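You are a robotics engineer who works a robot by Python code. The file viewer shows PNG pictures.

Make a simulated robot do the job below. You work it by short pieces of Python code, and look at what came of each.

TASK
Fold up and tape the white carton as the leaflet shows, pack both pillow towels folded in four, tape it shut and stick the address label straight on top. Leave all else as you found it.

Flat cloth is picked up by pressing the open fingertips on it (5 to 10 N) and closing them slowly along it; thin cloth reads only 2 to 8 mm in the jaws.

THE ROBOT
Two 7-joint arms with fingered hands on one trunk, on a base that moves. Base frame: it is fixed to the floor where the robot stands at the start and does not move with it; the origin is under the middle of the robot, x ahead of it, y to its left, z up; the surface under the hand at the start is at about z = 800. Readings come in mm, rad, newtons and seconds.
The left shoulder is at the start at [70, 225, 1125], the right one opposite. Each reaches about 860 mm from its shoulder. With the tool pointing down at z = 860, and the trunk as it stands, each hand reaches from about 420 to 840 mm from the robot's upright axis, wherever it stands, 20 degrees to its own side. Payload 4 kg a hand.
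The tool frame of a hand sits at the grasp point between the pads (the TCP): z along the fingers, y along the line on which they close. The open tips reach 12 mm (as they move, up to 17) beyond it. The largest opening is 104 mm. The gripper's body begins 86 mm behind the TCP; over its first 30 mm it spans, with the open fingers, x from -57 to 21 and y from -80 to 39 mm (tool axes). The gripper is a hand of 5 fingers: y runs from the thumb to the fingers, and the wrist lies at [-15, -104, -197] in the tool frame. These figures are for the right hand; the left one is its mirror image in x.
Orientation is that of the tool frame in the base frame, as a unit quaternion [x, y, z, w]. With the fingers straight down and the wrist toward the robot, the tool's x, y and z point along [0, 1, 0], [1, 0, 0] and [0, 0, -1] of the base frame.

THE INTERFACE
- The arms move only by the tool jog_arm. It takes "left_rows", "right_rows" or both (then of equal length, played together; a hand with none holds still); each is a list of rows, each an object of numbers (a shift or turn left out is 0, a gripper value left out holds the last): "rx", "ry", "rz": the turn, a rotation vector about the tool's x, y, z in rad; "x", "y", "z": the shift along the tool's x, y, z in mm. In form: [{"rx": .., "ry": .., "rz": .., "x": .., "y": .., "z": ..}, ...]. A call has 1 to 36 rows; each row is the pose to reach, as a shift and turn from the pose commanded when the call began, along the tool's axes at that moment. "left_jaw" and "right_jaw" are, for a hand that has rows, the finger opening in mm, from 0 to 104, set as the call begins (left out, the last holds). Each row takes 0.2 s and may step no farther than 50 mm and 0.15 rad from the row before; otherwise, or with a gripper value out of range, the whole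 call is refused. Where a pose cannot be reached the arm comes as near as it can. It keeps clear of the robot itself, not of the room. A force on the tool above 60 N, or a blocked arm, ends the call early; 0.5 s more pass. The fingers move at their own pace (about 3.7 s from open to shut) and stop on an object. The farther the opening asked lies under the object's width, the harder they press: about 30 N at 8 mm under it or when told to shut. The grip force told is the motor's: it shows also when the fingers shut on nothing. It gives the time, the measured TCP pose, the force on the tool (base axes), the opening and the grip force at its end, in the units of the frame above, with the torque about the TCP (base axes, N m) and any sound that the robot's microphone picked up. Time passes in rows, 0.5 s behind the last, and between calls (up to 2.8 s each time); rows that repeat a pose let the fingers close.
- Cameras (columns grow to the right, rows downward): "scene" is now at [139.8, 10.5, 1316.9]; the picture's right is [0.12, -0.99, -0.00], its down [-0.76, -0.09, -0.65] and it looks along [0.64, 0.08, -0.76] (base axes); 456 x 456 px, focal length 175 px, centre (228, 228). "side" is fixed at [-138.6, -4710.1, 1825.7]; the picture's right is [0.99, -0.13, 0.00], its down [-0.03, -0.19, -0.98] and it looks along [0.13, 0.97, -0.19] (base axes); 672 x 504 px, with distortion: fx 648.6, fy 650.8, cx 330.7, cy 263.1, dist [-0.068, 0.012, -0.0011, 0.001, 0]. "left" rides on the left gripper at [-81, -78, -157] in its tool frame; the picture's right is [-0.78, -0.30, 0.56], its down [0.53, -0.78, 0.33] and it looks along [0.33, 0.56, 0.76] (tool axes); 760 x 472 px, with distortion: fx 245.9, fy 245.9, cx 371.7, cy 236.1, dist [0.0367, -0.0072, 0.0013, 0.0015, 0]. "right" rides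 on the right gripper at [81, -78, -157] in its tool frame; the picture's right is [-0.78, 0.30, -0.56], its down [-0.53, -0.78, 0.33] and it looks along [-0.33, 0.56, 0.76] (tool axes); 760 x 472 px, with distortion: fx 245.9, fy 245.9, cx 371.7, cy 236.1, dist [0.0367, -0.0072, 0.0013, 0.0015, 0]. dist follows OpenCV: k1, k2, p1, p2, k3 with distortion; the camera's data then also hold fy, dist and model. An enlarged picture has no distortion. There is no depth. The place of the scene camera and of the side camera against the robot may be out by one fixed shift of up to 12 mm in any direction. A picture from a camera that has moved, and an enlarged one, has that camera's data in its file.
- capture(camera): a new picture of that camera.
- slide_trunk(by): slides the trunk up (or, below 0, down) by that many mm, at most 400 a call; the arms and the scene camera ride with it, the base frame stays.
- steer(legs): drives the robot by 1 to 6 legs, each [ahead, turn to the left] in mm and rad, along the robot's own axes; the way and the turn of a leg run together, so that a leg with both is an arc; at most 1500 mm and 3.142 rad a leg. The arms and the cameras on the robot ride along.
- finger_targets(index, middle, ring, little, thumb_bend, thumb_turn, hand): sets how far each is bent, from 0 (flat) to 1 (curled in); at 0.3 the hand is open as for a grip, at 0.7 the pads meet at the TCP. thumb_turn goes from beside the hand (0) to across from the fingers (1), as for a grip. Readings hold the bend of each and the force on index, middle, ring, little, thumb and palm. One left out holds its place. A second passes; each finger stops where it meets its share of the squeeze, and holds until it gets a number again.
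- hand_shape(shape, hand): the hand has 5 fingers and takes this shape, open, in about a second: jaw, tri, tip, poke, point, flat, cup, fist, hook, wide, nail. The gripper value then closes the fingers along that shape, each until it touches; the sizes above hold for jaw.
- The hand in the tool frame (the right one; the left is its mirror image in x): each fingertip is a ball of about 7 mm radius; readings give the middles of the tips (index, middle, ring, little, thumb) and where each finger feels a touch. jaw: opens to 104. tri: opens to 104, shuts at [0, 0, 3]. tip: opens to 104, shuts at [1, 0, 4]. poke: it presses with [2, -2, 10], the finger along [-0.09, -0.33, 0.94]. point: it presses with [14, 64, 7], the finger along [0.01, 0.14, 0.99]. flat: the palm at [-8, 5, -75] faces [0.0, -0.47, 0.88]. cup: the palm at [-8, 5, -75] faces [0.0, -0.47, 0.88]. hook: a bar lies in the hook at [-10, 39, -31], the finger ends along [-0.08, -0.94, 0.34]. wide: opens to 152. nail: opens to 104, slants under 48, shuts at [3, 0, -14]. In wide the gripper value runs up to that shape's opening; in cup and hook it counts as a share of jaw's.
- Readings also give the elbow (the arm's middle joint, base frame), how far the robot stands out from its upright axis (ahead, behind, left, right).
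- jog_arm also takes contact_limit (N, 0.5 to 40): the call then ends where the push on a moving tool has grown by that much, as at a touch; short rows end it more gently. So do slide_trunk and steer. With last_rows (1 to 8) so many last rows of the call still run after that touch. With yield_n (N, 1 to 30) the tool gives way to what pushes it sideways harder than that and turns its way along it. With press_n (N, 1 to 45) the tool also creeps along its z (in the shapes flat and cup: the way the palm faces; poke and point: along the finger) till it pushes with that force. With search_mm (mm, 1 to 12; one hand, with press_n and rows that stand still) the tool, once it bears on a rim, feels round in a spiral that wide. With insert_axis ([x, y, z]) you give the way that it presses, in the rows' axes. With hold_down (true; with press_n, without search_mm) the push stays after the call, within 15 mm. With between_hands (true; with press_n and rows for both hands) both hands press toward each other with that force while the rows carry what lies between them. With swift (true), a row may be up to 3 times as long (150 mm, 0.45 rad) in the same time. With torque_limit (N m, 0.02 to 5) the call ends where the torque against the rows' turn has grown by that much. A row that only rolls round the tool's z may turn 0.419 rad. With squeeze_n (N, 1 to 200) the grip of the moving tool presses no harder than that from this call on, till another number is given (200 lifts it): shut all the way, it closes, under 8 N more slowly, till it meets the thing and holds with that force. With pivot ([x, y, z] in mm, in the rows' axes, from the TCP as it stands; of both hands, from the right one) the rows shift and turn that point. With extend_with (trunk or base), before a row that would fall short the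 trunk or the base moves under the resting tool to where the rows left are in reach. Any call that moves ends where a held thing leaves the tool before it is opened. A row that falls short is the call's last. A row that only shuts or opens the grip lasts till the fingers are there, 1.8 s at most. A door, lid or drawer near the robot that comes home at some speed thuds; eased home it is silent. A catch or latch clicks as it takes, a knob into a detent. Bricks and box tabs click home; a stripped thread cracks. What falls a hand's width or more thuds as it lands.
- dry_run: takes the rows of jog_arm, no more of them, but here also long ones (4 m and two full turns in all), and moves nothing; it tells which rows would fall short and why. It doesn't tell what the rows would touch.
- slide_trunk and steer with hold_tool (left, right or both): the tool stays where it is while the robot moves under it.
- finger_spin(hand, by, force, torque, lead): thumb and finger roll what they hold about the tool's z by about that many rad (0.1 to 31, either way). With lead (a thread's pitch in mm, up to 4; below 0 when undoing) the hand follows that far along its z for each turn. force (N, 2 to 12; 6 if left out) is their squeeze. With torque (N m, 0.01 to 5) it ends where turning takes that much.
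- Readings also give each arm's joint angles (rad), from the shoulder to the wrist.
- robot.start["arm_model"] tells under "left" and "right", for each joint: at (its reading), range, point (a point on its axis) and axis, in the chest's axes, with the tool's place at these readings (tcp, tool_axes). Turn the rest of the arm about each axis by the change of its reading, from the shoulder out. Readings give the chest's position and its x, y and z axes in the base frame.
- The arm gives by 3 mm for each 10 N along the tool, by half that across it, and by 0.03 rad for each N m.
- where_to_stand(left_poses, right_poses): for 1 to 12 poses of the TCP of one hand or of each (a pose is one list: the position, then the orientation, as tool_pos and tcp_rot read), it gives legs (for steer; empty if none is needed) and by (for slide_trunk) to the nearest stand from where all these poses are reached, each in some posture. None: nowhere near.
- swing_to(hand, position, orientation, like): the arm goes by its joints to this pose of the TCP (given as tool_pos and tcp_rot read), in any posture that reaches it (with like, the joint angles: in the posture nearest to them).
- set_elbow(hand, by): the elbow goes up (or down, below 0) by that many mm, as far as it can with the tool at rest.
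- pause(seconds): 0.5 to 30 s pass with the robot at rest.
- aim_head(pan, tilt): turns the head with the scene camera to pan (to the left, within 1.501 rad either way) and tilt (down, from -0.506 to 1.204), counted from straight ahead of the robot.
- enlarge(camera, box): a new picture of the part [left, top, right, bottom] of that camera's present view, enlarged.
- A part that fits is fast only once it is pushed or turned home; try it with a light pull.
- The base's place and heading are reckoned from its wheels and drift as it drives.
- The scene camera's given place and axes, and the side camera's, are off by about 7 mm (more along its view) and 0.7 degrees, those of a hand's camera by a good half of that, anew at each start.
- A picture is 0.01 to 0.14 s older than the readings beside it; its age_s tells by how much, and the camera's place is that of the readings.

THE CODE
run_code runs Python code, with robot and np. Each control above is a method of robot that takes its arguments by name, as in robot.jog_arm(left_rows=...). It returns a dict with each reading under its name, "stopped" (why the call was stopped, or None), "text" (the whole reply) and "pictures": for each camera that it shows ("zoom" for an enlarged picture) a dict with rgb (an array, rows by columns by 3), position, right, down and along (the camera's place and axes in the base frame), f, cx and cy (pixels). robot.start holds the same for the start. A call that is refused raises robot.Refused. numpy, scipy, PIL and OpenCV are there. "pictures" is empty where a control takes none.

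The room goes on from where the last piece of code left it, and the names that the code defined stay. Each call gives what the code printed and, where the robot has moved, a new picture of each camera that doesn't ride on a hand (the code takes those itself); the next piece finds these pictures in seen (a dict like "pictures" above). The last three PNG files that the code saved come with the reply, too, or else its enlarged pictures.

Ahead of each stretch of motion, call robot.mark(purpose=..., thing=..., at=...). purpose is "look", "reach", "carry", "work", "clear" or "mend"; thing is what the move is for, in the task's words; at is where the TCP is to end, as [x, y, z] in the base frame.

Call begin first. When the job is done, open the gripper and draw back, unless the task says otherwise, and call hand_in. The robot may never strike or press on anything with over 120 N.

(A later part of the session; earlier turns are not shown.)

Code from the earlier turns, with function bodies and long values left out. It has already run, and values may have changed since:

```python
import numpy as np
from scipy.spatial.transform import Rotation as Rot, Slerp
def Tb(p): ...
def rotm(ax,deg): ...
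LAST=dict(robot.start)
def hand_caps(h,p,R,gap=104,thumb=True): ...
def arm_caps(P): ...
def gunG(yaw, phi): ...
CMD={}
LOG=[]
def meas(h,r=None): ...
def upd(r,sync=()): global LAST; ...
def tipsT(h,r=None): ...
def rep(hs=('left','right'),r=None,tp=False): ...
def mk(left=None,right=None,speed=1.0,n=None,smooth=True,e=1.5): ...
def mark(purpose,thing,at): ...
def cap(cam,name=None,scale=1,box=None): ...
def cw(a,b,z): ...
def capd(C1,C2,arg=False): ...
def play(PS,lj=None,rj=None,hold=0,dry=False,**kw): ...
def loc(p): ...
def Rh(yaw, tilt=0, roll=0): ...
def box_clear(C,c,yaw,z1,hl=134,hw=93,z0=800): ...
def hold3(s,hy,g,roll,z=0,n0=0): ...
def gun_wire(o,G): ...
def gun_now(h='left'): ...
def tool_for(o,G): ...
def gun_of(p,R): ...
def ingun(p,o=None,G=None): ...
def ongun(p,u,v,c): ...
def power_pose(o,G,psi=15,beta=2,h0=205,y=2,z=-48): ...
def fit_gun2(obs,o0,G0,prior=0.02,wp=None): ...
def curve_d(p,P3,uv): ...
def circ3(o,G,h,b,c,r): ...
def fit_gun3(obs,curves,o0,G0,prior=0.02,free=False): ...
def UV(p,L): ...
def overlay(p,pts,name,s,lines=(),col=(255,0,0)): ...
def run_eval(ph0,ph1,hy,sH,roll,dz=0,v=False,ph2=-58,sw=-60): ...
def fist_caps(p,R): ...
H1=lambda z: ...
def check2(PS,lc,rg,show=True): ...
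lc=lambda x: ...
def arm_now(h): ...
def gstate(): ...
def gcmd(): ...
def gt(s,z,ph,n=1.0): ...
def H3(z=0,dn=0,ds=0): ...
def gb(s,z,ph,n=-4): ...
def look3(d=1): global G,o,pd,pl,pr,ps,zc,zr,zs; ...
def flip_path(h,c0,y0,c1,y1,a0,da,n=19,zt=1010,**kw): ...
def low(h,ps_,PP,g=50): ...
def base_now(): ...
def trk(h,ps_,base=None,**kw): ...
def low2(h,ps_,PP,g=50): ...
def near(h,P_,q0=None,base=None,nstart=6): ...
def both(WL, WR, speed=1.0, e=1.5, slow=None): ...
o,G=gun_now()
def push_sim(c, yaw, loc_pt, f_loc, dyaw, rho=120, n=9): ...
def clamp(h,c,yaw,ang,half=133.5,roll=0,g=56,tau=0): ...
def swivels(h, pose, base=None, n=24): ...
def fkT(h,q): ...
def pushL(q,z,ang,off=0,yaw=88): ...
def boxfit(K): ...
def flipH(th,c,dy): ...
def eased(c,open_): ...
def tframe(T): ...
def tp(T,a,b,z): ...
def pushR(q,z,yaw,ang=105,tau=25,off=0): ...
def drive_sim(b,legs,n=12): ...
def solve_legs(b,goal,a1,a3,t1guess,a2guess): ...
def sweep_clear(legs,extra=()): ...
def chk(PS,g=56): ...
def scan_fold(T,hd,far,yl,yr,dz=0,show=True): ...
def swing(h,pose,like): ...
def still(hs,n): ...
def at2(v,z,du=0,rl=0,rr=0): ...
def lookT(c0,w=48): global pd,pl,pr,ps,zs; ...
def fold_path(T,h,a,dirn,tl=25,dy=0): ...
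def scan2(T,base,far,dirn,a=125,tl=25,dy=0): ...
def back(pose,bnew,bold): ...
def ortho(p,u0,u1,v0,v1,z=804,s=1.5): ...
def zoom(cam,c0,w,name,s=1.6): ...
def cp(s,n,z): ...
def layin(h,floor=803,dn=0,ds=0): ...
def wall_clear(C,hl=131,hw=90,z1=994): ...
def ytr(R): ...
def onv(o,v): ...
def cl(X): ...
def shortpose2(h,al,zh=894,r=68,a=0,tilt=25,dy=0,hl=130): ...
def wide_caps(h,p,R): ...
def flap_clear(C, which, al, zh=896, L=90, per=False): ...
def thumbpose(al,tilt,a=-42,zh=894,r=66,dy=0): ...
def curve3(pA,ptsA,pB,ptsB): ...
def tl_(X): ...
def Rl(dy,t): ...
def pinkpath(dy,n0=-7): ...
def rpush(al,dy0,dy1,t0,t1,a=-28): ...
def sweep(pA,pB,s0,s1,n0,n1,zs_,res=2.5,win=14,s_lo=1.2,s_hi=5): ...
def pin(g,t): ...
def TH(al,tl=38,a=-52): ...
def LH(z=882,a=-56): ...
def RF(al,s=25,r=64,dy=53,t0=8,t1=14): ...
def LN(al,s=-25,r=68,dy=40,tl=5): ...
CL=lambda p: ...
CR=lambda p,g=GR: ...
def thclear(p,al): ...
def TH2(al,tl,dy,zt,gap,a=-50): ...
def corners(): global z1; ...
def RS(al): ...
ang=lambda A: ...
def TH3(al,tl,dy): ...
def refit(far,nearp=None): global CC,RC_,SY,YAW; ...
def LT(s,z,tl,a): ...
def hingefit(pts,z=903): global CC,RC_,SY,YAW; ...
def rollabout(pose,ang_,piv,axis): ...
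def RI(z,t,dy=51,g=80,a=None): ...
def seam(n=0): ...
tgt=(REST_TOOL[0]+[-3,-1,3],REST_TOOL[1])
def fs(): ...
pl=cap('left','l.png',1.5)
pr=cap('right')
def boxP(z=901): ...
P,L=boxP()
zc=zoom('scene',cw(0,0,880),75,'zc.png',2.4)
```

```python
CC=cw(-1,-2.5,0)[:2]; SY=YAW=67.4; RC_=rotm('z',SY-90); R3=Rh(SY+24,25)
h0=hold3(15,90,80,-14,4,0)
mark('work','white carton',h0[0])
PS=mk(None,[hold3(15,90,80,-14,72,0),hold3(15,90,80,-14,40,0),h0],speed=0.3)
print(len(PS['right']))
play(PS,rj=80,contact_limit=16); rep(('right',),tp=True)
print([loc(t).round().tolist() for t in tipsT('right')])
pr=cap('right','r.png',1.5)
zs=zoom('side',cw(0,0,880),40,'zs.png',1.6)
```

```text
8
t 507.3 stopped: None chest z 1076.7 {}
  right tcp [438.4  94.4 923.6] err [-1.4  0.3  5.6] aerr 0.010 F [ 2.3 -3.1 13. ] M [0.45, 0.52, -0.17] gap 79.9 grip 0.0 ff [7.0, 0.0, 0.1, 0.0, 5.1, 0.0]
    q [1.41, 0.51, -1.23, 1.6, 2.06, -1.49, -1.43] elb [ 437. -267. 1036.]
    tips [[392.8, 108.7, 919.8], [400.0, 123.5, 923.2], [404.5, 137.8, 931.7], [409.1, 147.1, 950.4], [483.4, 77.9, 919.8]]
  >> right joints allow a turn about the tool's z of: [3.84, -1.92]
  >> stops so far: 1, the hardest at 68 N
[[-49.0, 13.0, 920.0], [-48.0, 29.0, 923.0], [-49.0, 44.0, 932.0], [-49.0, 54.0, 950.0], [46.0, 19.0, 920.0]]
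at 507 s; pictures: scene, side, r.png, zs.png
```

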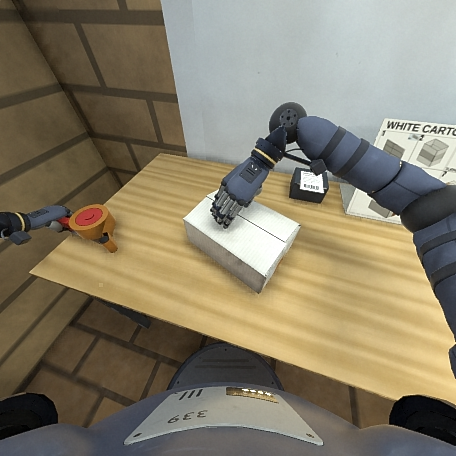

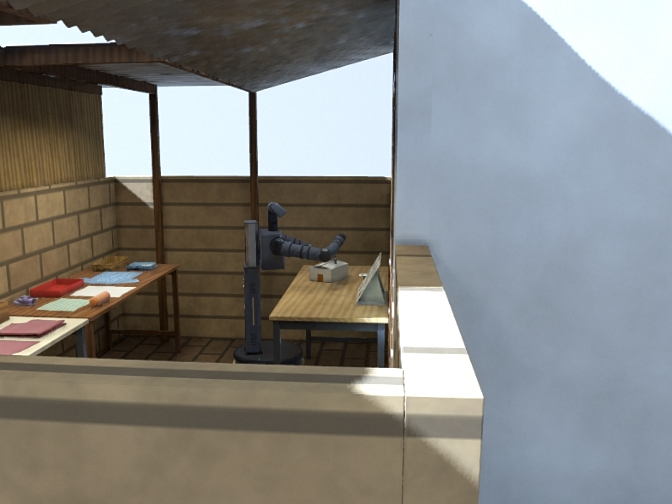

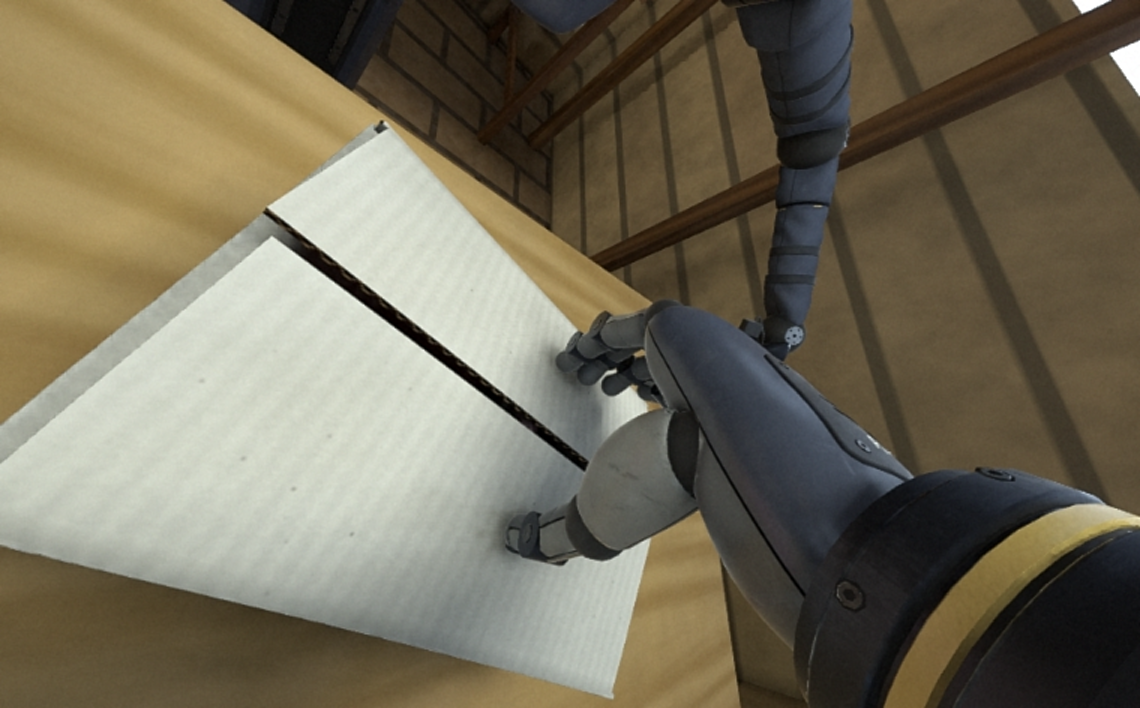

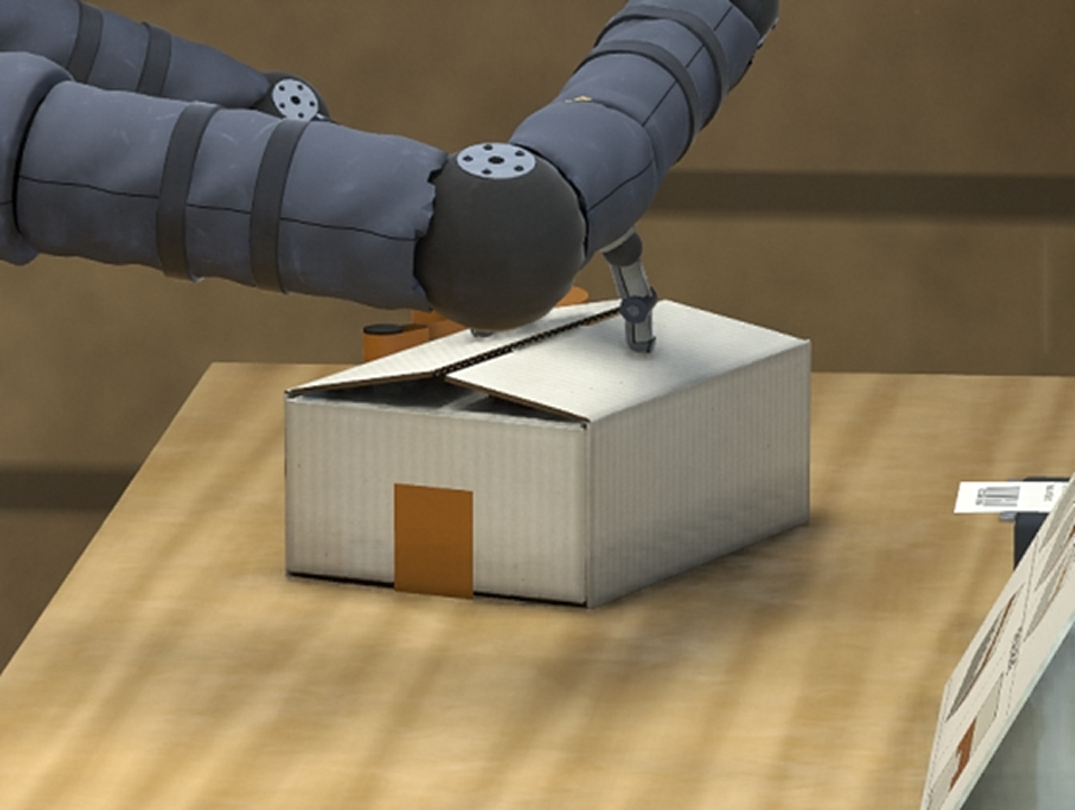

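```python
for i in range(56,70):
    r=LOG[i]; print(i,tipsT('right',r)[[0,1,4]].round(1).tolist(),Tb(r['right_contact_force']).round(1),r['right_finger forces'],r['right_finger_gap'],r.get('right_still pressing with'))
for i in range(len(LOG)-22,len(LOG)):
    r=LOG[i]; print(i,[loc(t).round().tolist() for t in tipsT('right',r)[[0,1,4]]],r['right_finger forces'],'|',[loc(t).round().tolist() for t in tipsT('left',r)[[0,1]]],r['left_finger forces'])
```

```text
56 [[350.9, -147.7, 1214.6], [355.0, -144.8, 1230.6], [436.2, -184.1, 1217.4]] [ 2.9 -0.6  1.3] [0.0, 0.0, 0.0, 0.0, 0.0, 0.0] 76.8 None
57 [[438.2, 38.9, 1061.8], [447.6, 52.4, 1065.7], [507.5, -1.6, 1062.7]] [ 1.2 -1.6 -0.1] [0.0, 0.1, 0.0, 0.1, 0.0, 0.0] 66.1 None
58 [[438.3, 39.0, 1009.3], [447.3, 52.8, 1013.1], [508.3, -1.0, 1009.5]] [ 2.2 -1.8 10. ] [4.5, 0.0, 0.0, 0.1, 4.4, 0.1] 64.2 None
59 [[439.9, 40.1, 1001.4], [448.0, 53.7, 1007.0], [506.8, 0.6, 1004.1]] [ 0.5 -3.1 11.2] [5.1, 0.0, 0.0, 0.0, 5.5, 0.0] 67.7 18
60 [[438.3, 40.8, 1001.5], [447.5, 54.9, 1005.8], [505.1, 3.2, 1002.6]] [-1.1 -3.6 18.4] [8.4, 0.0, 0.0, 0.0, 9.3, 0.0] 62.5 18
61 [[439.4, 40.2, 1001.3], [447.6, 54.7, 1005.8], [505.1, 3.0, 1002.6]] [-0.7 -3.4 18.3] [8.4, 0.1, 0.0, 0.0, 9.2, 0.1] 62.6 18
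62 [[439.6, 40.6, 1001.4], [447.8, 55.1, 1005.9], [505.3, 3.4, 1002.5]] [-0.3 -3.1 18.2] [9.0, 0.1, 0.1, 0.0, 8.8, 0.0] 62.8 18
63 [[438.9, 41.2, 1002.1], [447.5, 55.2, 1005.9], [506.2, 3.4, 1002.0]] [ 0.3 -2.9 18.3] [10.0, 0.1, 0.0, 0.0, 7.7, 0.1] 63.0 18
64 [[438.6, 42.0, 1002.1], [447.2, 56.0, 1005.8], [506.0, 4.1, 1002.2]] [-0.  -3.3 17.2] [9.5, 0.0, 0.1, 0.0, 7.1, 0.0] 63.1 18
65 [[493.5, 10.1, 1034.2], [503.5, 22.9, 1038.3], [542.3, -23.1, 1033.0]] [ 1.4 -1.3  0.5] [0.0, 0.1, 0.1, 0.0, 0.1, 0.0] 41.5 None
66 [[452.0, -99.1, 1001.1], [468.5, -101.7, 1001.4], [448.2, -153.3, 976.7]] [ 2.1 -2.   1. ] [0.0, 0.0, 0.0, 0.0, 0.4, 0.0] 42.1 None
67 [[452.7, -97.3, 1000.3], [468.6, -100.6, 1001.1], [447.7, -152.5, 974.8]] [-0.2 -6.8 11.5] [0.1, 9.9, 0.0, 0.1, 2.4, 0.1] 46.2 16
68 [[452.0, -95.8, 1000.1], [468.6, -97.7, 1000.9], [448.1, -150.5, 974.3]] [-0.  -5.7 14.2] [0.2, 13.1, 0.0, 0.0, 3.7, 0.0] 45.6 16
69 [[451.9, -95.8, 1000.7], [468.4, -97.6, 1001.5], [447.9, -150.4, 974.7]] [-1.1 -6.1 15.4] [0.0, 15.2, 0.0, 0.0, 3.8, 0.0] 44.5 16
134 [[-36.0, -217.0, 952.0], [-23.0, -206.0, 951.0], [40.0, -299.0, 926.0]] [0.1, 0.0, 0.0, 0.0, 0.0, 0.0] | [[-14.0, 15.0, 1052.0], [2.0, 13.0, 1052.0]] [0.0, 0.1, 0.0, 0.0, 0.1, 0.0]
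135 [[-37.0, -216.0, 952.0], [-24.0, -206.0, 951.0], [40.0, -299.0, 926.0]] [0.1, 0.0, 0.1, 0.0, 0.1, 0.1] | [[-17.0, -16.0, 1084.0], [-1.0, -18.0, 1082.0]] [0.0, 0.0, 0.0, 0.0, 0.0, 0.0]
136 [[-43.0, -187.0, 945.0], [-30.0, -177.0, 944.0], [34.0, -270.0, 919.0]] [0.0, 0.0, 0.0, 0.0, 0.0, 0.0] | [[-34.0, 11.0, 1065.0], [-18.0, 8.0, 1064.0]] [0.0, 0.0, 0.0, 0.0, 0.1, 0.1]
137 [[-57.0, -174.0, 949.0], [-44.0, -164.0, 948.0], [17.0, -259.0, 922.0]] [0.0, 0.0, 0.1, 9.1, 0.1, 0.0] | [[-35.0, 1.0, 1068.0], [-18.0, -1.0, 1067.0]] [0.0, 0.0, 0.0, 0.0, 8.6, 0.1]
138 [[-57.0, -175.0, 949.0], [-44.0, -165.0, 948.0], [16.0, -260.0, 922.0]] [0.1, 0.0, 0.1, 0.0, 0.0, 0.1] | [[-61.0, 4.0, 976.0], [-46.0, -1.0, 975.0]] [0.8, 0.0, 0.0, 0.0, 0.4, 0.0]
139 [[-60.0, -157.0, 954.0], [-46.0, -148.0, 953.0], [11.0, -245.0, 927.0]] [0.0, 0.0, 0.1, 3.1, 0.0, 0.1] | [[-73.0, -14.0, 979.0], [-56.0, -20.0, 977.0]] [0.4, 0.1, 0.0, 0.0, 2.6, 0.0]
140 [[-52.0, -69.0, 893.0], [-35.0, -64.0, 892.0], [-5.0, -170.0, 857.0]] [1.8, 1.6, 0.1, 0.0, 0.1, 0.0] | [[-53.0, -75.0, 995.0], [-36.0, -77.0, 994.0]] [0.1, 0.1, 0.1, 0.0, 2.6, 0.1]
141 [[127.0, 9.0, 962.0], [139.0, 21.0, 962.0], [199.0, -50.0, 950.0]] [0.0, 0.0, 0.0, 0.0, 0.0, 0.1] | [[-60.0, -81.0, 899.0], [-43.0, -85.0, 900.0]] [0.1, 5.4, 0.0, 0.1, 2.8, 0.0]
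142 [[45.0, 26.0, 953.0], [59.0, 37.0, 951.0], [118.0, -35.0, 932.0]] [5.9, 0.0, 0.0, 0.0, 0.0, 0.1] | [[-61.0, -79.0, 897.0], [-42.0, -80.0, 896.0]] [0.1, 3.5, 0.2, 0.0, 2.7, 0.1]
143 [[43.0, 26.0, 934.0], [56.0, 37.0, 932.0], [116.0, -32.0, 911.0]] [6.4, 0.0, 0.0, 0.0, 0.0, 0.0] | [[-61.0, -79.0, 897.0], [-44.0, -80.0, 900.0]] [3.2, 0.1, 0.0, 0.0, 2.9, 0.1]
144 [[44.0, 23.0, 912.0], [54.0, 38.0, 913.0], [115.0, -32.0, 890.0]] [3.8, 3.7, 0.1, 0.0, 0.0, 0.1] | [[-163.0, -47.0, 945.0], [-148.0, -38.0, 944.0]] [0.1, 0.1, 0.1, 0.2, 0.1, 0.0]
145 [[42.0, 26.0, 911.0], [53.0, 38.0, 912.0], [114.0, -32.0, 888.0]] [0.1, 9.2, 0.0, 0.0, 0.0, 0.0] | [[-164.0, -47.0, 946.0], [-148.0, -39.0, 944.0]] [0.1, 0.1, 0.0, 0.0, 0.0, 0.1]
146 [[44.0, 25.0, 912.0], [55.0, 36.0, 911.0], [115.0, -33.0, 888.0]] [0.0, 11.7, 0.0, 0.1, 0.1, 0.0] | [[-40.0, -26.0, 916.0], [-25.0, -18.0, 917.0]] [0.0, 4.5, 0.1, 0.1, 0.0, 0.0]
147 [[-38.0, 16.0, 986.0], [-37.0, 33.0, 989.0], [44.0, 23.0, 987.0]] [0.0, 0.0, 0.0, 0.1, 0.0, 0.0] | [[-243.0, 497.0, 1090.0], [-244.0, 514.0, 1092.0]] [0.1, 0.0, 0.0, 0.0, 0.0, 0.0]
148 [[-37.0, 16.0, 986.0], [-37.0, 33.0, 990.0], [44.0, 24.0, 988.0]] [0.0, 0.1, 0.0, 0.0, 0.0, 0.1] | [[-243.0, 498.0, 891.0], [-244.0, 514.0, 893.0]] [0.0, 0.1, 0.1, 0.1, 0.0, 0.0]
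149 [[-37.0, 16.0, 986.0], [-37.0, 33.0, 989.0], [44.0, 23.0, 987.0]] [0.0, 0.1, 0.0, 0.0, 0.0, 0.0] | [[-240.0, 498.0, 775.0], [-240.0, 514.0, 777.0]] [0.0, 0.0, 0.1, 0.1, 0.3, 0.2]
150 [[-37.0, 16.0, 986.0], [-37.0, 33.0, 989.0], [44.0, 24.0, 987.0]] [0.0, 0.0, 0.1, 0.0, 0.0, 0.0] | [[-284.0, 482.0, 766.0], [-292.0, 496.0, 778.0]] [0.1, 0.0, 0.0, 0.0, 0.4, 0.1]
151 [[-37.0, 16.0, 985.0], [-37.0, 33.0, 989.0], [44.0, 24.0, 987.0]] [0.0, 0.0, 0.0, 0.0, 0.0, 0.0] | [[-286.0, 481.0, 771.0], [-318.0, 489.0, 807.0]] [0.0, 2.9, 1.0, 0.0, 2.1, 2.8]
152 [[-37.0, 16.0, 985.0], [-37.0, 34.0, 989.0], [44.0, 24.0, 987.0]] [0.0, 0.1, 0.1, 0.0, 0.1, 0.0] | [[-308.0, 476.0, 785.0], [-318.0, 487.0, 809.0]] [0.0, 9.4, 13.0, 0.0, 0.1, 19.4]
153 [[-37.0, 16.0, 985.0], [-37.0, 34.0, 989.0], [44.0, 24.0, 987.0]] [0.1, 0.0, 0.1, 0.0, 0.0, 0.0] | [[-312.0, 476.0, 800.0], [-316.0, 489.0, 809.0]] [0.0, 6.7, 14.1, 12.6, 0.0, 23.7]
154 [[-37.0, 17.0, 985.0], [-37.0, 34.0, 989.0], [44.0, 24.0, 987.0]] [0.0, 0.0, 0.1, 0.0, 0.0, 0.0] | [[-310.0, 476.0, 811.0], [-313.0, 489.0, 811.0]] [19.5, 29.0, 13.2, 13.2, 26.5, 60.6]
155 [[-49.0, 13.0, 920.0], [-48.0, 29.0, 923.0], [46.0, 19.0, 920.0]] [7.0, 0.0, 0.1, 0.0, 5.1, 0.0] | [[-310.0, 475.0, 811.0], [-313.0, 490.0, 811.0]] [18.0, 31.2, 12.6, 12.3, 28.4, 63.6]
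at 507 s; pictures: none, as the robot has not moved
```

```python
mark('work','white carton',hold3(15,90,80,-14,0,0)[0])
play(still(['right'],6),press_n=22,hold_down=True); rep(('right',))
print([loc(t).round().tolist() for t in tipsT('right')])
pr=cap('right','r.png',1.5)
zs=zoom('side',cw(0,0,880),40,'zs.png',1.6)
```

```text
t 509.0 stopped: None chest z 1076.7 {}
  right tcp [438.9  95.7 916.9] err [-0.4 -1.6  5.5] aerr 0.005 F [-1.4 -5.4 18.5] M [0.2, 0.15, -0.26] gap 79.9 grip 0.1 ff [6.6, 0.1, 0.0, 0.1, 11.3, 0.1]
    q [1.4, 0.51, -1.23, 1.6, 2.05, -1.48, -1.44] elb [ 437. -265. 1033.]
  >> right joints allow a turn about the tool's z of: [3.84, -1.92]
  >> stops so far: 1, the hardest at 68 N
[[-48.0, 13.0, 913.0], [-48.0, 30.0, 916.0], [-50.0, 45.0, 925.0], [-49.0, 56.0, 943.0], [46.0, 19.0, 913.0]]
at 509 s; pictures: scene, side, r.png, zs.png
```

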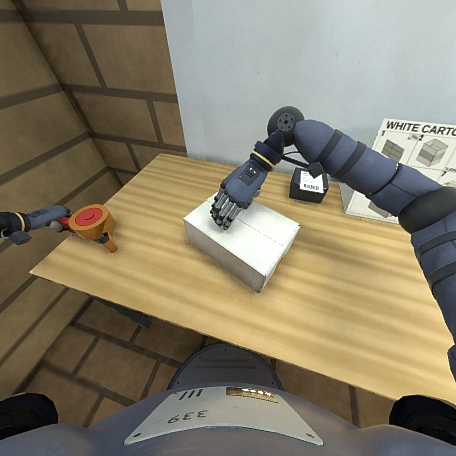

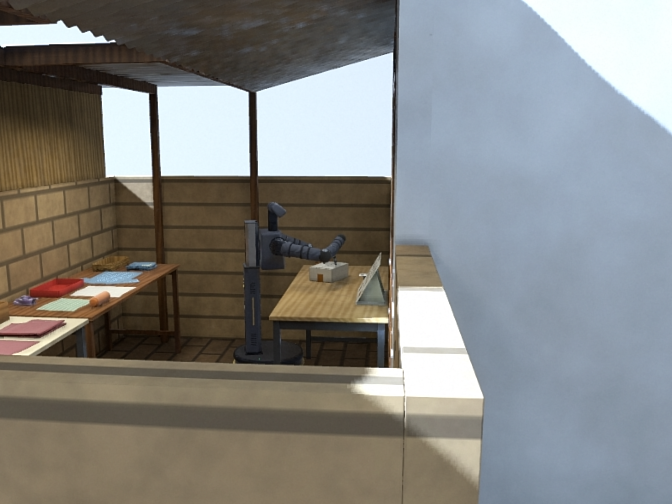

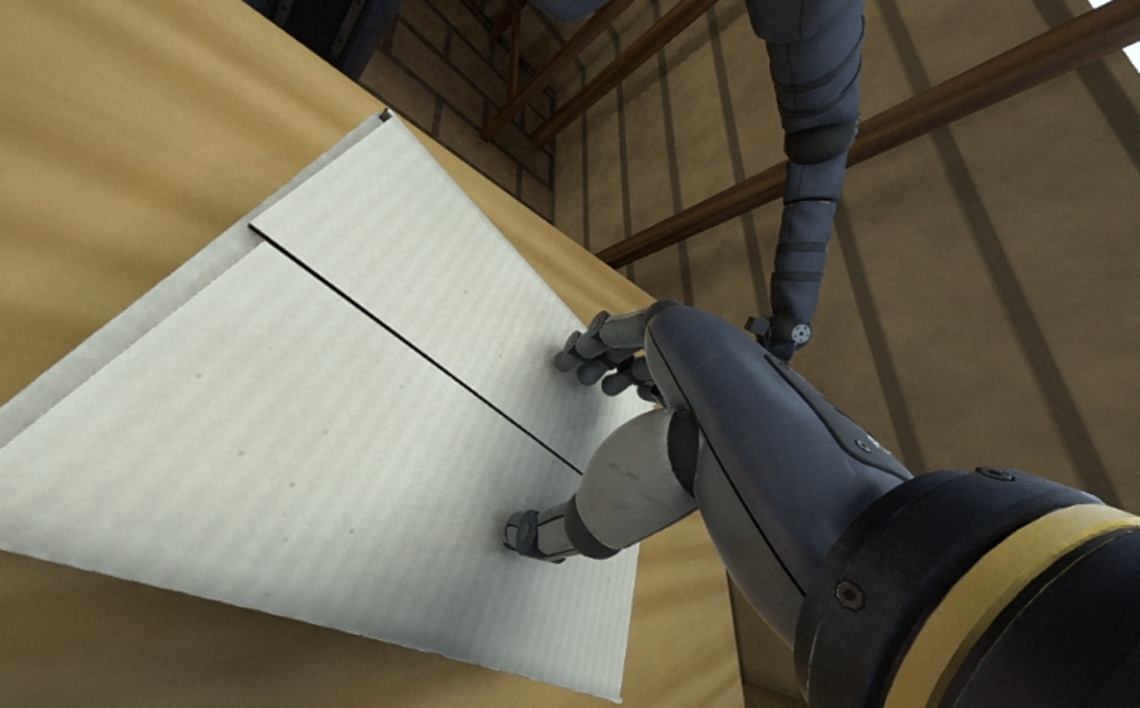

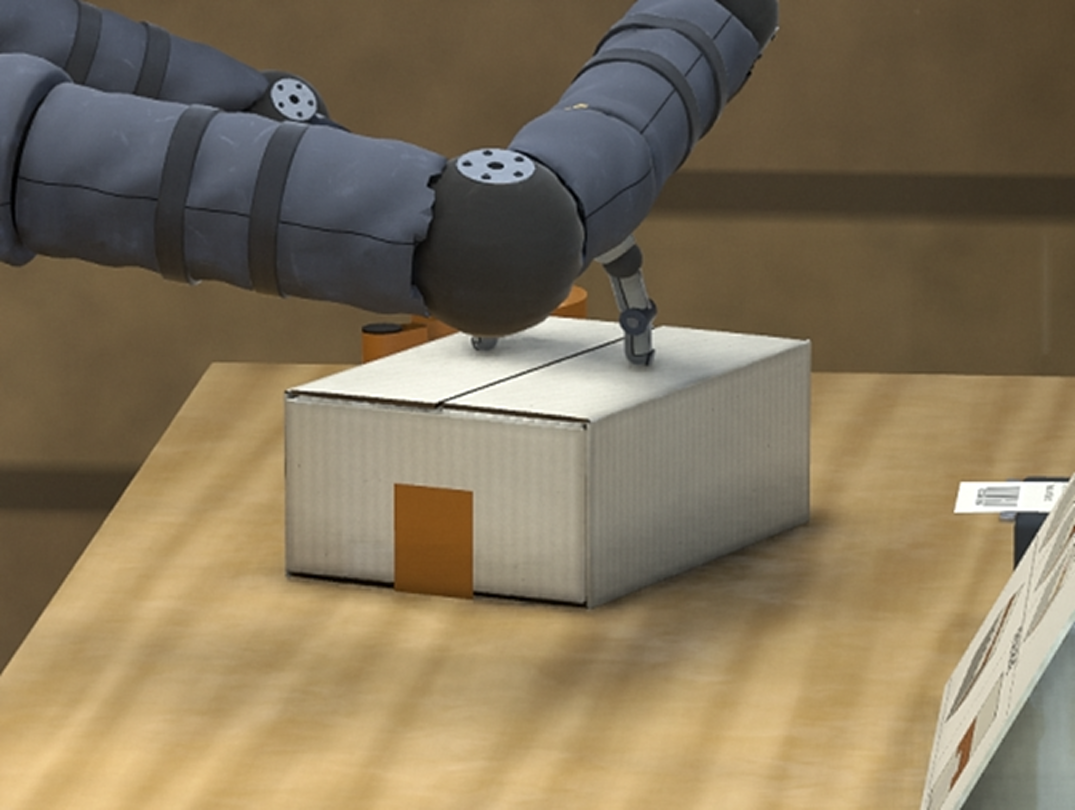

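```python
TOP=904
def slp(Ra,Rb,t): return Ra@Rot.from_rotvec(Rot.from_matrix(Ra.T@Rb).as_rotvec()*t).as_matrix()
o0,G0=gun_of(*CMD['left']); G1=gunG(SY,4)[0]
def path(pts): return [tool_for(np.array(p,float),slp(G0,G1,t)) for p,t in pts]
W=path([(o0+[0,-2,35],0),(o0+[0,-40,100],0.08),((300,200,965),0.42),((315,0,965),0.8),(cw(-25,-172,930),0.97),(cw(0,-178,TOP-44),1)])
PS=mk(W,speed=0.9); print(len(PS['left']))
Q,E,PP,m=near('left',PS['left'],LAST['left_joint angles']); print('err',E.max(),'m',m,Q[-1].round(2).tolist())
rc=hand_caps('right',*meas('right'),80)+arm_now('right')
def chest_clear(C):
    b=base_now(); Rb=rotm('z',b[2]); mm=1e9
    for a,b_,r in C:
        for t in np.linspace(0,1,5):
            x=Rb.T@(a+(b_-a)*t-[b[0],b[1],1125+b[3]]); d=np.array([x[0]-150,abs(x[1])-170,abs(x[2]-50)-250]); mm=min(mm,np.linalg.norm(np.maximum(d,0))-r)
    return mm
for k,(x,P) in enumerate(zip(PS['left'],PP)):
    C=lc(x); print(k,gun_of(*x)[0].round(),x[0].round(),'box',round(box_clear(C+arm_caps(P),CC,SY,TOP)),'right',round(capd(C+arm_caps(P),rc)),'chest',round(chest_clear(C)),Q[k].round(2).tolist())
play(PS,dry=True);
```

```text
28
err 0.029566326437676697 m 0.2491928194441062 [1.45, 0.1, -1.4, 2.02, 0.68, -0.47, -0.83]
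0 [299. 434. 847.] [353. 639. 782.] box 208 right 292 chest 314 [0.91, 1.47, -1.24, 1.42, 2.29, -0.51, -0.95]
1 [295. 429. 882.] [355. 634. 821.] box 206 right 282 chest 308 [0.94, 1.52, -1.19, 1.48, 2.22, -0.56, -0.87]
2 [295. 416. 908.] [367. 620. 856.] box 195 right 267 chest 297 [0.97, 1.54, -1.14, 1.54, 2.16, -0.58, -0.82]
3 [299. 399. 930.] [381. 600. 887.] box 178 right 248 chest 286 [1.0, 1.53, -1.09, 1.6, 2.09, -0.59, -0.77]
4 [296. 379. 943.] [394. 576. 915.] box 163 right 231 chest 269 [1.01, 1.54, -1.05, 1.68, 2.06, -0.58, -0.77]
5 [295. 356. 952.] [407. 547. 939.] box 146 right 212 chest 252 [1.03, 1.53, -1.02, 1.75, 2.02, -0.56, -0.77]
6 [295. 333. 958.] [420. 516. 960.] box 129 right 191 chest 237 [1.04, 1.51, -0.99, 1.82, 1.96, -0.54, -0.74]
7 [297. 308. 962.] [432. 484. 979.] box 113 right 169 chest 224 [1.06, 1.48, -0.96, 1.88, 1.88, -0.52, -0.7]
8 [299. 284. 964.] [442. 450. 997.] box 98 right 142 chest 214 [1.08, 1.44, -0.94, 1.94, 1.79, -0.51, -0.65]
9 [300. 259. 966.] [ 451.  415. 1013.] box 87 right 113 chest 206 [1.1, 1.39, -0.93, 2.0, 1.68, -0.5, -0.59]
10 [301. 235. 966.] [ 458.  379. 1029.] box 77 right 85 chest 199 [1.13, 1.33, -0.92, 2.05, 1.58, -0.5, -0.54]
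11 [301. 212. 965.] [ 462.  343. 1044.] box 69 right 58 chest 191 [1.15, 1.28, -0.91, 2.1, 1.48, -0.51, -0.49]
12 [299. 190. 965.] [ 463.  306. 1059.] box 63 right 34 chest 181 [1.18, 1.22, -0.91, 2.15, 1.39, -0.52, -0.46]
13 [297. 168. 965.] [ 462.  270. 1074.] box 58 right 20 chest 172 [1.21, 1.15, -0.9, 2.19, 1.31, -0.54, -0.43]
14 [296. 147. 967.] [ 459.  233. 1089.] box 54 right 23 chest 164 [1.24, 1.07, -0.9, 2.22, 1.24, -0.57, -0.41]
15 [295. 126. 968.] [ 456.  196. 1104.] box 50 right 31 chest 157 [1.28, 0.99, -0.91, 2.24, 1.17, -0.6, -0.4]
16 [296. 105. 970.] [ 453.  159. 1118.] box 48 right 34 chest 151 [1.32, 0.89, -0.92, 2.26, 1.11, -0.64, -0.39]
17 [298.  83. 972.] [ 448.  122. 1130.] box 47 right 41 chest 147 [1.36, 0.8, -0.94, 2.26, 1.06, -0.67, -0.4]
18 [301.  62. 972.] [ 443.   84. 1141.] box 47 right 48 chest 143 [1.39, 0.7, -0.97, 2.26, 1.01, -0.69, -0.42]
19 [305.  40. 971.] [ 438.   46. 1149.] box 48 right 59 chest 140 [1.43, 0.6, -1.0, 2.25, 0.97, -0.7, -0.44]
20 [310.  17. 969.] [ 432.    7. 1154.] box 46 right 60 chest 139 [1.46, 0.5, -1.04, 2.22, 0.93, -0.71, -0.48]
21 [317.  -5. 963.] [ 425.  -32. 1155.] box 42 right 60 chest 136 [1.49, 0.4, -1.08, 2.19, 0.89, -0.69, -0.53]
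22 [322. -27. 955.] [ 415.  -70. 1152.] box 36 right 60 chest 123 [1.52, 0.31, -1.13, 2.16, 0.86, -0.67, -0.57]
23 [327. -50. 946.] [ 404. -107. 1146.] box 33 right 29 chest 113 [1.54, 0.23, -1.18, 2.13, 0.82, -0.65, -0.62]
24 [337. -68. 935.] [ 394. -141. 1136.] box 35 right 6 chest 111 [1.57, 0.16, -1.24, 2.09, 0.82, -0.6, -0.7]
25 [350. -80. 910.] [ 394. -163. 1112.] box 32 right 2 chest 117 [1.55, 0.12, -1.31, 2.05, 0.78, -0.54, -0.76]
26 [361. -86. 873.] [ 399. -172. 1074.] box 33 right 11 chest 123 [1.47, 0.1, -1.38, 2.03, 0.7, -0.49, -0.81]
27 [365. -86. 860.] [ 401. -174. 1061.] box 32 right 14 chest 126 [1.45, 0.1, -1.4, 2.02, 0.68, -0.47, -0.83]
dry 28 rows: every row is in reach
at 509 s; pictures: scene, side
```

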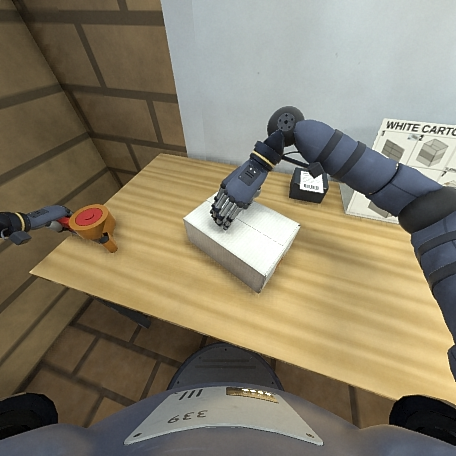

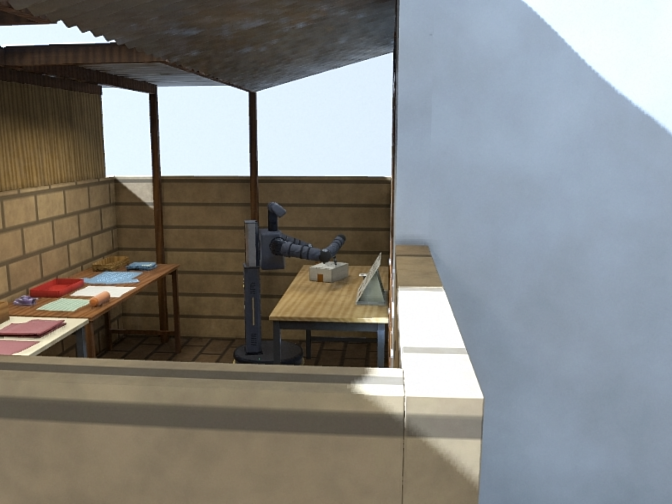

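```python
G1=gunG(SY,1)[0]
W=path([(o0+[0,-2,35],0),(o0+[-8,-40,95],0.08),((272,210,955),0.42),((300,30,960),0.8),(cw(-18,-135,950),0.98),(cw(0,-158,915),1)])
PS=mk(W,speed=0.9); print(len(PS['left']))
ext=[gt(s,TOP+z,ph,0) for s,z,ph in ((-160,-15,2),(-160,-44,2),(-144,-44,3),(-144,-10,3),(-125,12,6),(-100,12,8),(-68,12,10))]
Q,E,PP,m=near('left',PS['left']+ext,LAST['left_joint angles']); print('err',E.max(),'m',m)
for k,(x,P) in enumerate(zip(PS['left']+ext,PP)):
    C=lc(x); d,ij=capd(C+arm_caps(P),rc,True)
    if k>8: print(k,loc(gun_of(*x)[0]).round(),'box',round(box_clear(C+arm_caps(P),CC,SY,TOP)),'right',round(d),tuple(int(i) for i in ij),len(C),len(rc),'chest',round(chest_clear(C)),Q[k].round(2).tolist())
play(PS,dry=True);
```

```text
26
err 0.0295741901572993 m 0.15914559760381497
9 [-213.  100.  956.] box 94 right 104 (5, 18) 28 25 chest 179 [1.08, 1.48, -0.96, 2.08, 1.76, -0.4, -0.66]
10 [-205.   78.  955.] box 93 right 78 (5, 18) 28 25 chest 170 [1.1, 1.43, -0.94, 2.14, 1.64, -0.39, -0.59]
11 [-199.   57.  955.] box 87 right 58 (5, 18) 28 25 chest 160 [1.12, 1.38, -0.93, 2.2, 1.53, -0.4, -0.53]
12 [-193.   36.  955.] box 81 right 47 (5, 19) 28 25 chest 151 [1.15, 1.32, -0.92, 2.25, 1.42, -0.41, -0.48]
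13 [-187.   17.  957.] box 75 right 43 (5, 19) 28 25 chest 143 [1.18, 1.25, -0.91, 2.29, 1.32, -0.44, -0.44]
14 [-179.   -2.  959.] box 69 right 48 (5, 11) 28 25 chest 136 [1.22, 1.16, -0.9, 2.32, 1.24, -0.48, -0.41]
15 [-171.  -20.  961.] box 63 right 52 (5, 7) 28 25 chest 130 [1.25, 1.06, -0.9, 2.34, 1.17, -0.53, -0.39]
16 [-161.  -38.  963.] box 57 right 56 (6, 7) 28 25 chest 127 [1.3, 0.96, -0.91, 2.35, 1.11, -0.57, -0.39]
17 [-148.  -55.  965.] box 50 right 59 (7, 7) 28 25 chest 125 [1.34, 0.85, -0.93, 2.35, 1.06, -0.61, -0.41]
18 [-133.  -72.  965.] box 44 right 63 (7, 7) 28 25 chest 126 [1.38, 0.74, -0.96, 2.34, 1.01, -0.63, -0.44]
19 [-115.  -88.  962.] box 40 right 68 (1, 6) 28 25 chest 130 [1.42, 0.63, -1.01, 2.31, 0.97, -0.64, -0.49]
20 [ -94. -101.  957.] box 37 right 72 (27, 24) 28 25 chest 133 [1.45, 0.53, -1.06, 2.26, 0.95, -0.61, -0.57]
21 [ -70. -114.  953.] box 34 right 66 (27, 24) 28 25 chest 130 [1.5, 0.43, -1.12, 2.2, 0.95, -0.57, -0.66]
22 [ -45. -125.  951.] box 33 right 61 (27, 24) 28 25 chest 128 [1.55, 0.35, -1.19, 2.13, 0.99, -0.51, -0.77]
23 [ -20. -135.  950.] box 33 right 41 (4, 23) 28 25 chest 130 [1.62, 0.28, -1.26, 2.05, 1.06, -0.43, -0.9]
24 [  -4. -153.  926.] box 17 right 19 (4, 23) 28 25 chest 132 [1.57, 0.2, -1.3, 2.02, 0.97, -0.43, -0.92]
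25 [  -0. -158.  915.] box 14 right 16 (4, 23) 28 25 chest 133 [1.55, 0.18, -1.31, 2.01, 0.93, -0.43, -0.92]
26 [   0. -160.  889.] box 14 right 22 (3, 23) 28 25 chest 133 [1.48, 0.17, -1.33, 2.02, 0.86, -0.44, -0.93]
27 [   0. -160.  860.] box 14 right 16 (27, 24) 28 25 chest 133 [1.4, 0.17, -1.36, 2.03, 0.78, -0.43, -0.94]
28 [   0. -144.  860.] box -2 right 15 (27, 24) 28 25 chest 136 [1.43, 0.21, -1.38, 2.04, 0.83, -0.4, -0.97]
29 [   0. -144.  894.] box -2 right 21 (27, 24) 28 25 chest 136 [1.53, 0.21, -1.35, 2.02, 0.92, -0.41, -0.96]
30 [  -0. -125.  916.] box 0 right 29 (27, 24) 28 25 chest 141 [1.65, 0.23, -1.38, 2.01, 1.06, -0.39, -1.01]
31 [   0. -100.  916.] box 0 right 24 (27, 24) 28 25 chest 151 [1.71, 0.29, -1.43, 2.01, 1.17, -0.34, -1.1]
32 [ -0. -68. 916.] box 0 right 18 (27, 24) 28 25 chest 167 [1.78, 0.36, -1.51, 2.0, 1.37, -0.27, -1.28]
dry 26 rows: every row is in reach
at 509 s; pictures: scene, side
```

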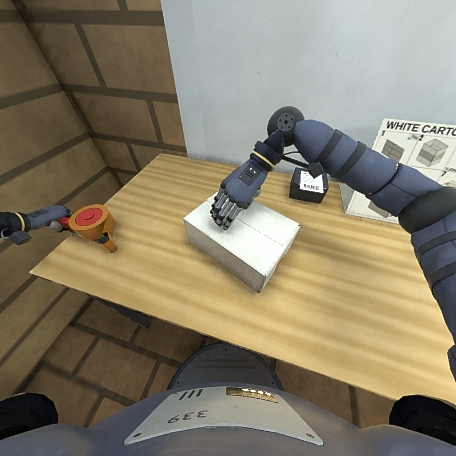

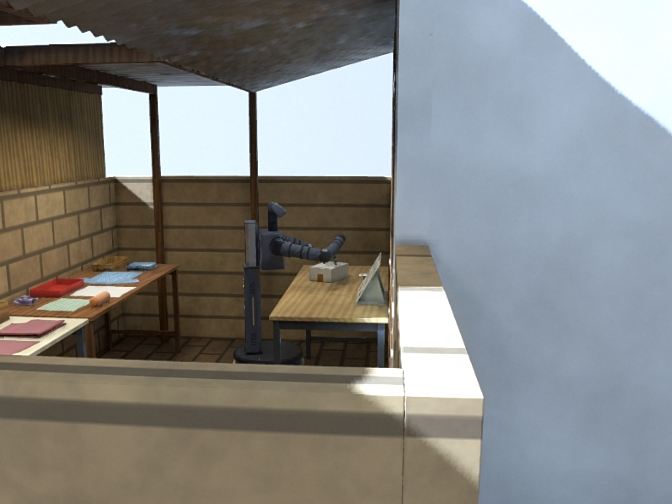

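```python
mark('carry','tape gun',PS['left'][-1][0])
play(PS); rep()
look3()
P,L=gun_wire(o,G); overlay(zs,P,'zs.png',1.6,L); overlay(zc,P,'zc.png',2.4,L); overlay(pr,P,'r.png',1.5,L)
```

```text
t 514.8 stopped: None chest z 1077.7 {}
  left tcp [ 411.  -147.  1121.8] err [-2.1 -1.7  2.9] aerr 0.012 F [-1.3 -3.  -0.8] M [0.25, 0.34, 0.22] gap 25.9 grip 82.8 ff [17.3, 30.1, 12.8, 13.4, 27.6, 64.3]
    q [1.61, 0.2, -1.37, 2.02, 0.84, -0.37, -0.79] elb [ 290.  358. 1094.]
  right tcp [438.7  95.9 915.5] err [-0.6 -1.4  4.1] aerr 0.010 F [-0.1 -5.3 20.7] M [0.4, 0.16, -0.15] gap 77.7 grip 2.1 ff [8.4, 0.0, 0.0, 0.1, 12.5, 0.0]
    q [1.4, 0.51, -1.23, 1.6, 2.04, -1.48, -1.44] elb [ 437. -265. 1033.]
  >> left joints allow a turn about the tool's z of: [1.92, -1.047]
  >> stops so far: 1, the hardest at 68 N
Traceback (most recent call last):
  File "code311", line 3, in <module>
    look3()
    ~~~~~^^
  File "code158", line 12, in look3
    c=proj(pr,gpt(o,G,70,50,0))[0]; zr=cap('right','zr.png',1.6,box=[c[0]-70,c[1]-45,c[0]+70,c[1]+45]); zr['S']=1.6
                                       ~~~^^^^^^^^^^^^^^^^^^^^^^^^^^^^^^^^^^^^^^^^^^^^^^^^^^^^^^^^^^^^
  File "code15", line 72, in cap
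    p=robot.capture(camera=cam)['pictures'][cam] if box is None else robot.enlarge(camera=cam,box=[int(b) for b in box])['pictures']['zoom']
                                                                     ~~~~~~~~~~~~~^^^^^^^^^^^^^^^^^^^^^^^^^^^^^^^^^^^^^^
Refused: 2787 is not a number from 0 to 760
at 515 s; pictures: scene, side, zs.png, zc.png
```

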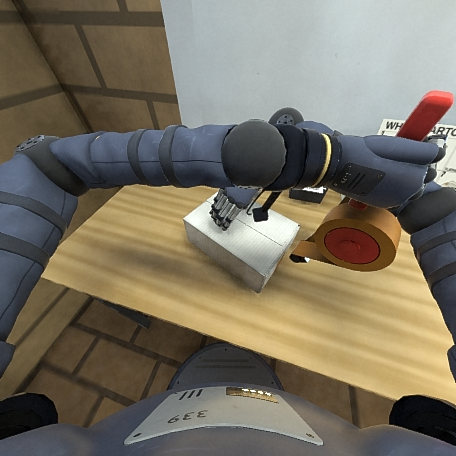

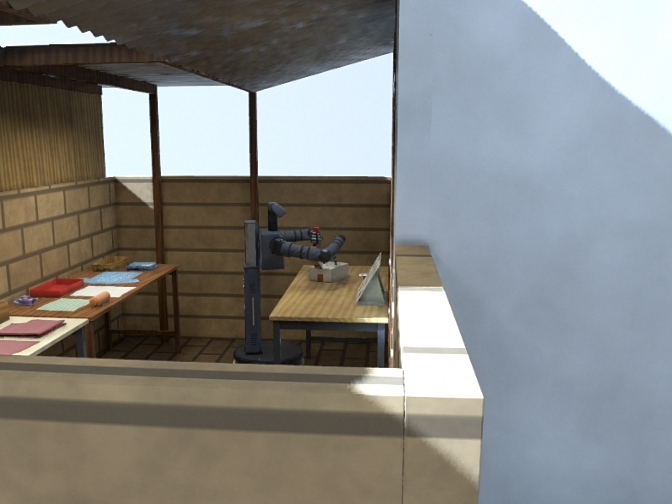

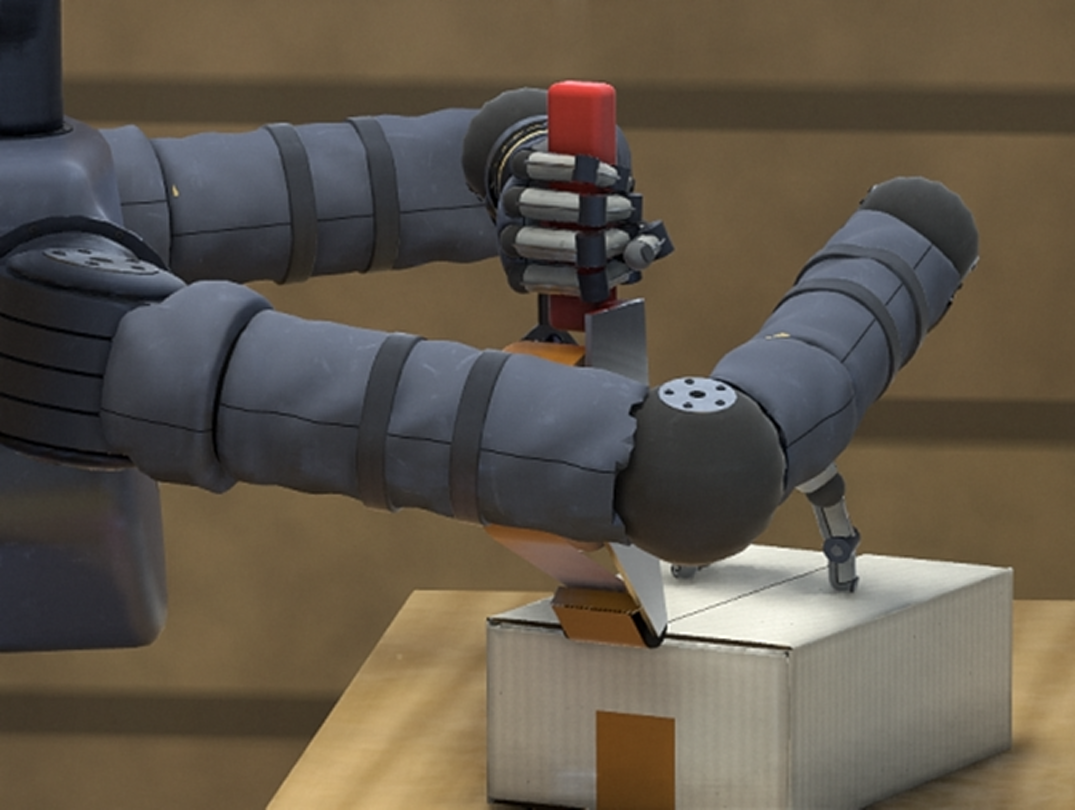

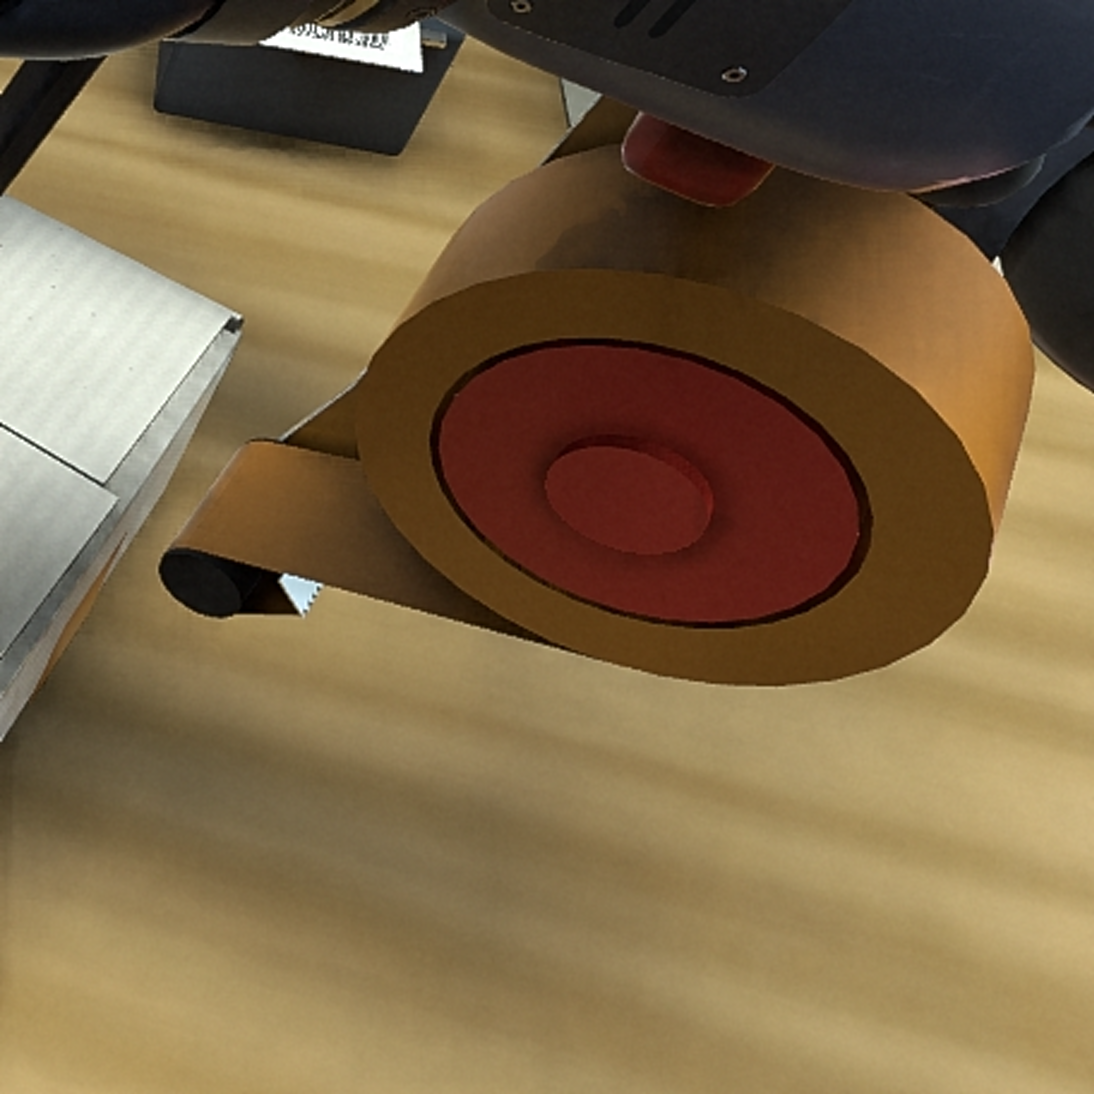

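```python
o,G=gun_now()
print('cmd',gcmd(),'meas',loc(o).round(1),(RC_.T@G).round(3).tolist())
P,L=gun_wire(o,G); Pb,Lb=boxP(903)
Pb=np.vstack([Pb,cw(0,-130,904),cw(0,130,904)]); Lb=Lb+[(8,9)]
PA=np.vstack([P,Pb]); LA=L+[(a+len(P),b+len(P)) for a,b in Lb]
zc=zoom('scene',o+[0,0,10],85,None,2.4); overlay(zc,PA,'zc.png',2.4,LA)
zs=zoom('side',o,22,None,1.6); overlay(zs,PA,'zs.png',1.6,LA)
pr=cap('right'); overlay(pr,PA,'r.png',1.5,LA)
```

```text
cmd (array([  -0., -158.,  915.]), np.float64(1.0)) meas [   1.1 -160.6  917. ] [[0.011, -0.001, -1.0], [0.016, -1.0, 0.001], [-1.0, -0.016, -0.011]]
at 515 s; pictures: zc.png, zs.png, r.png
```

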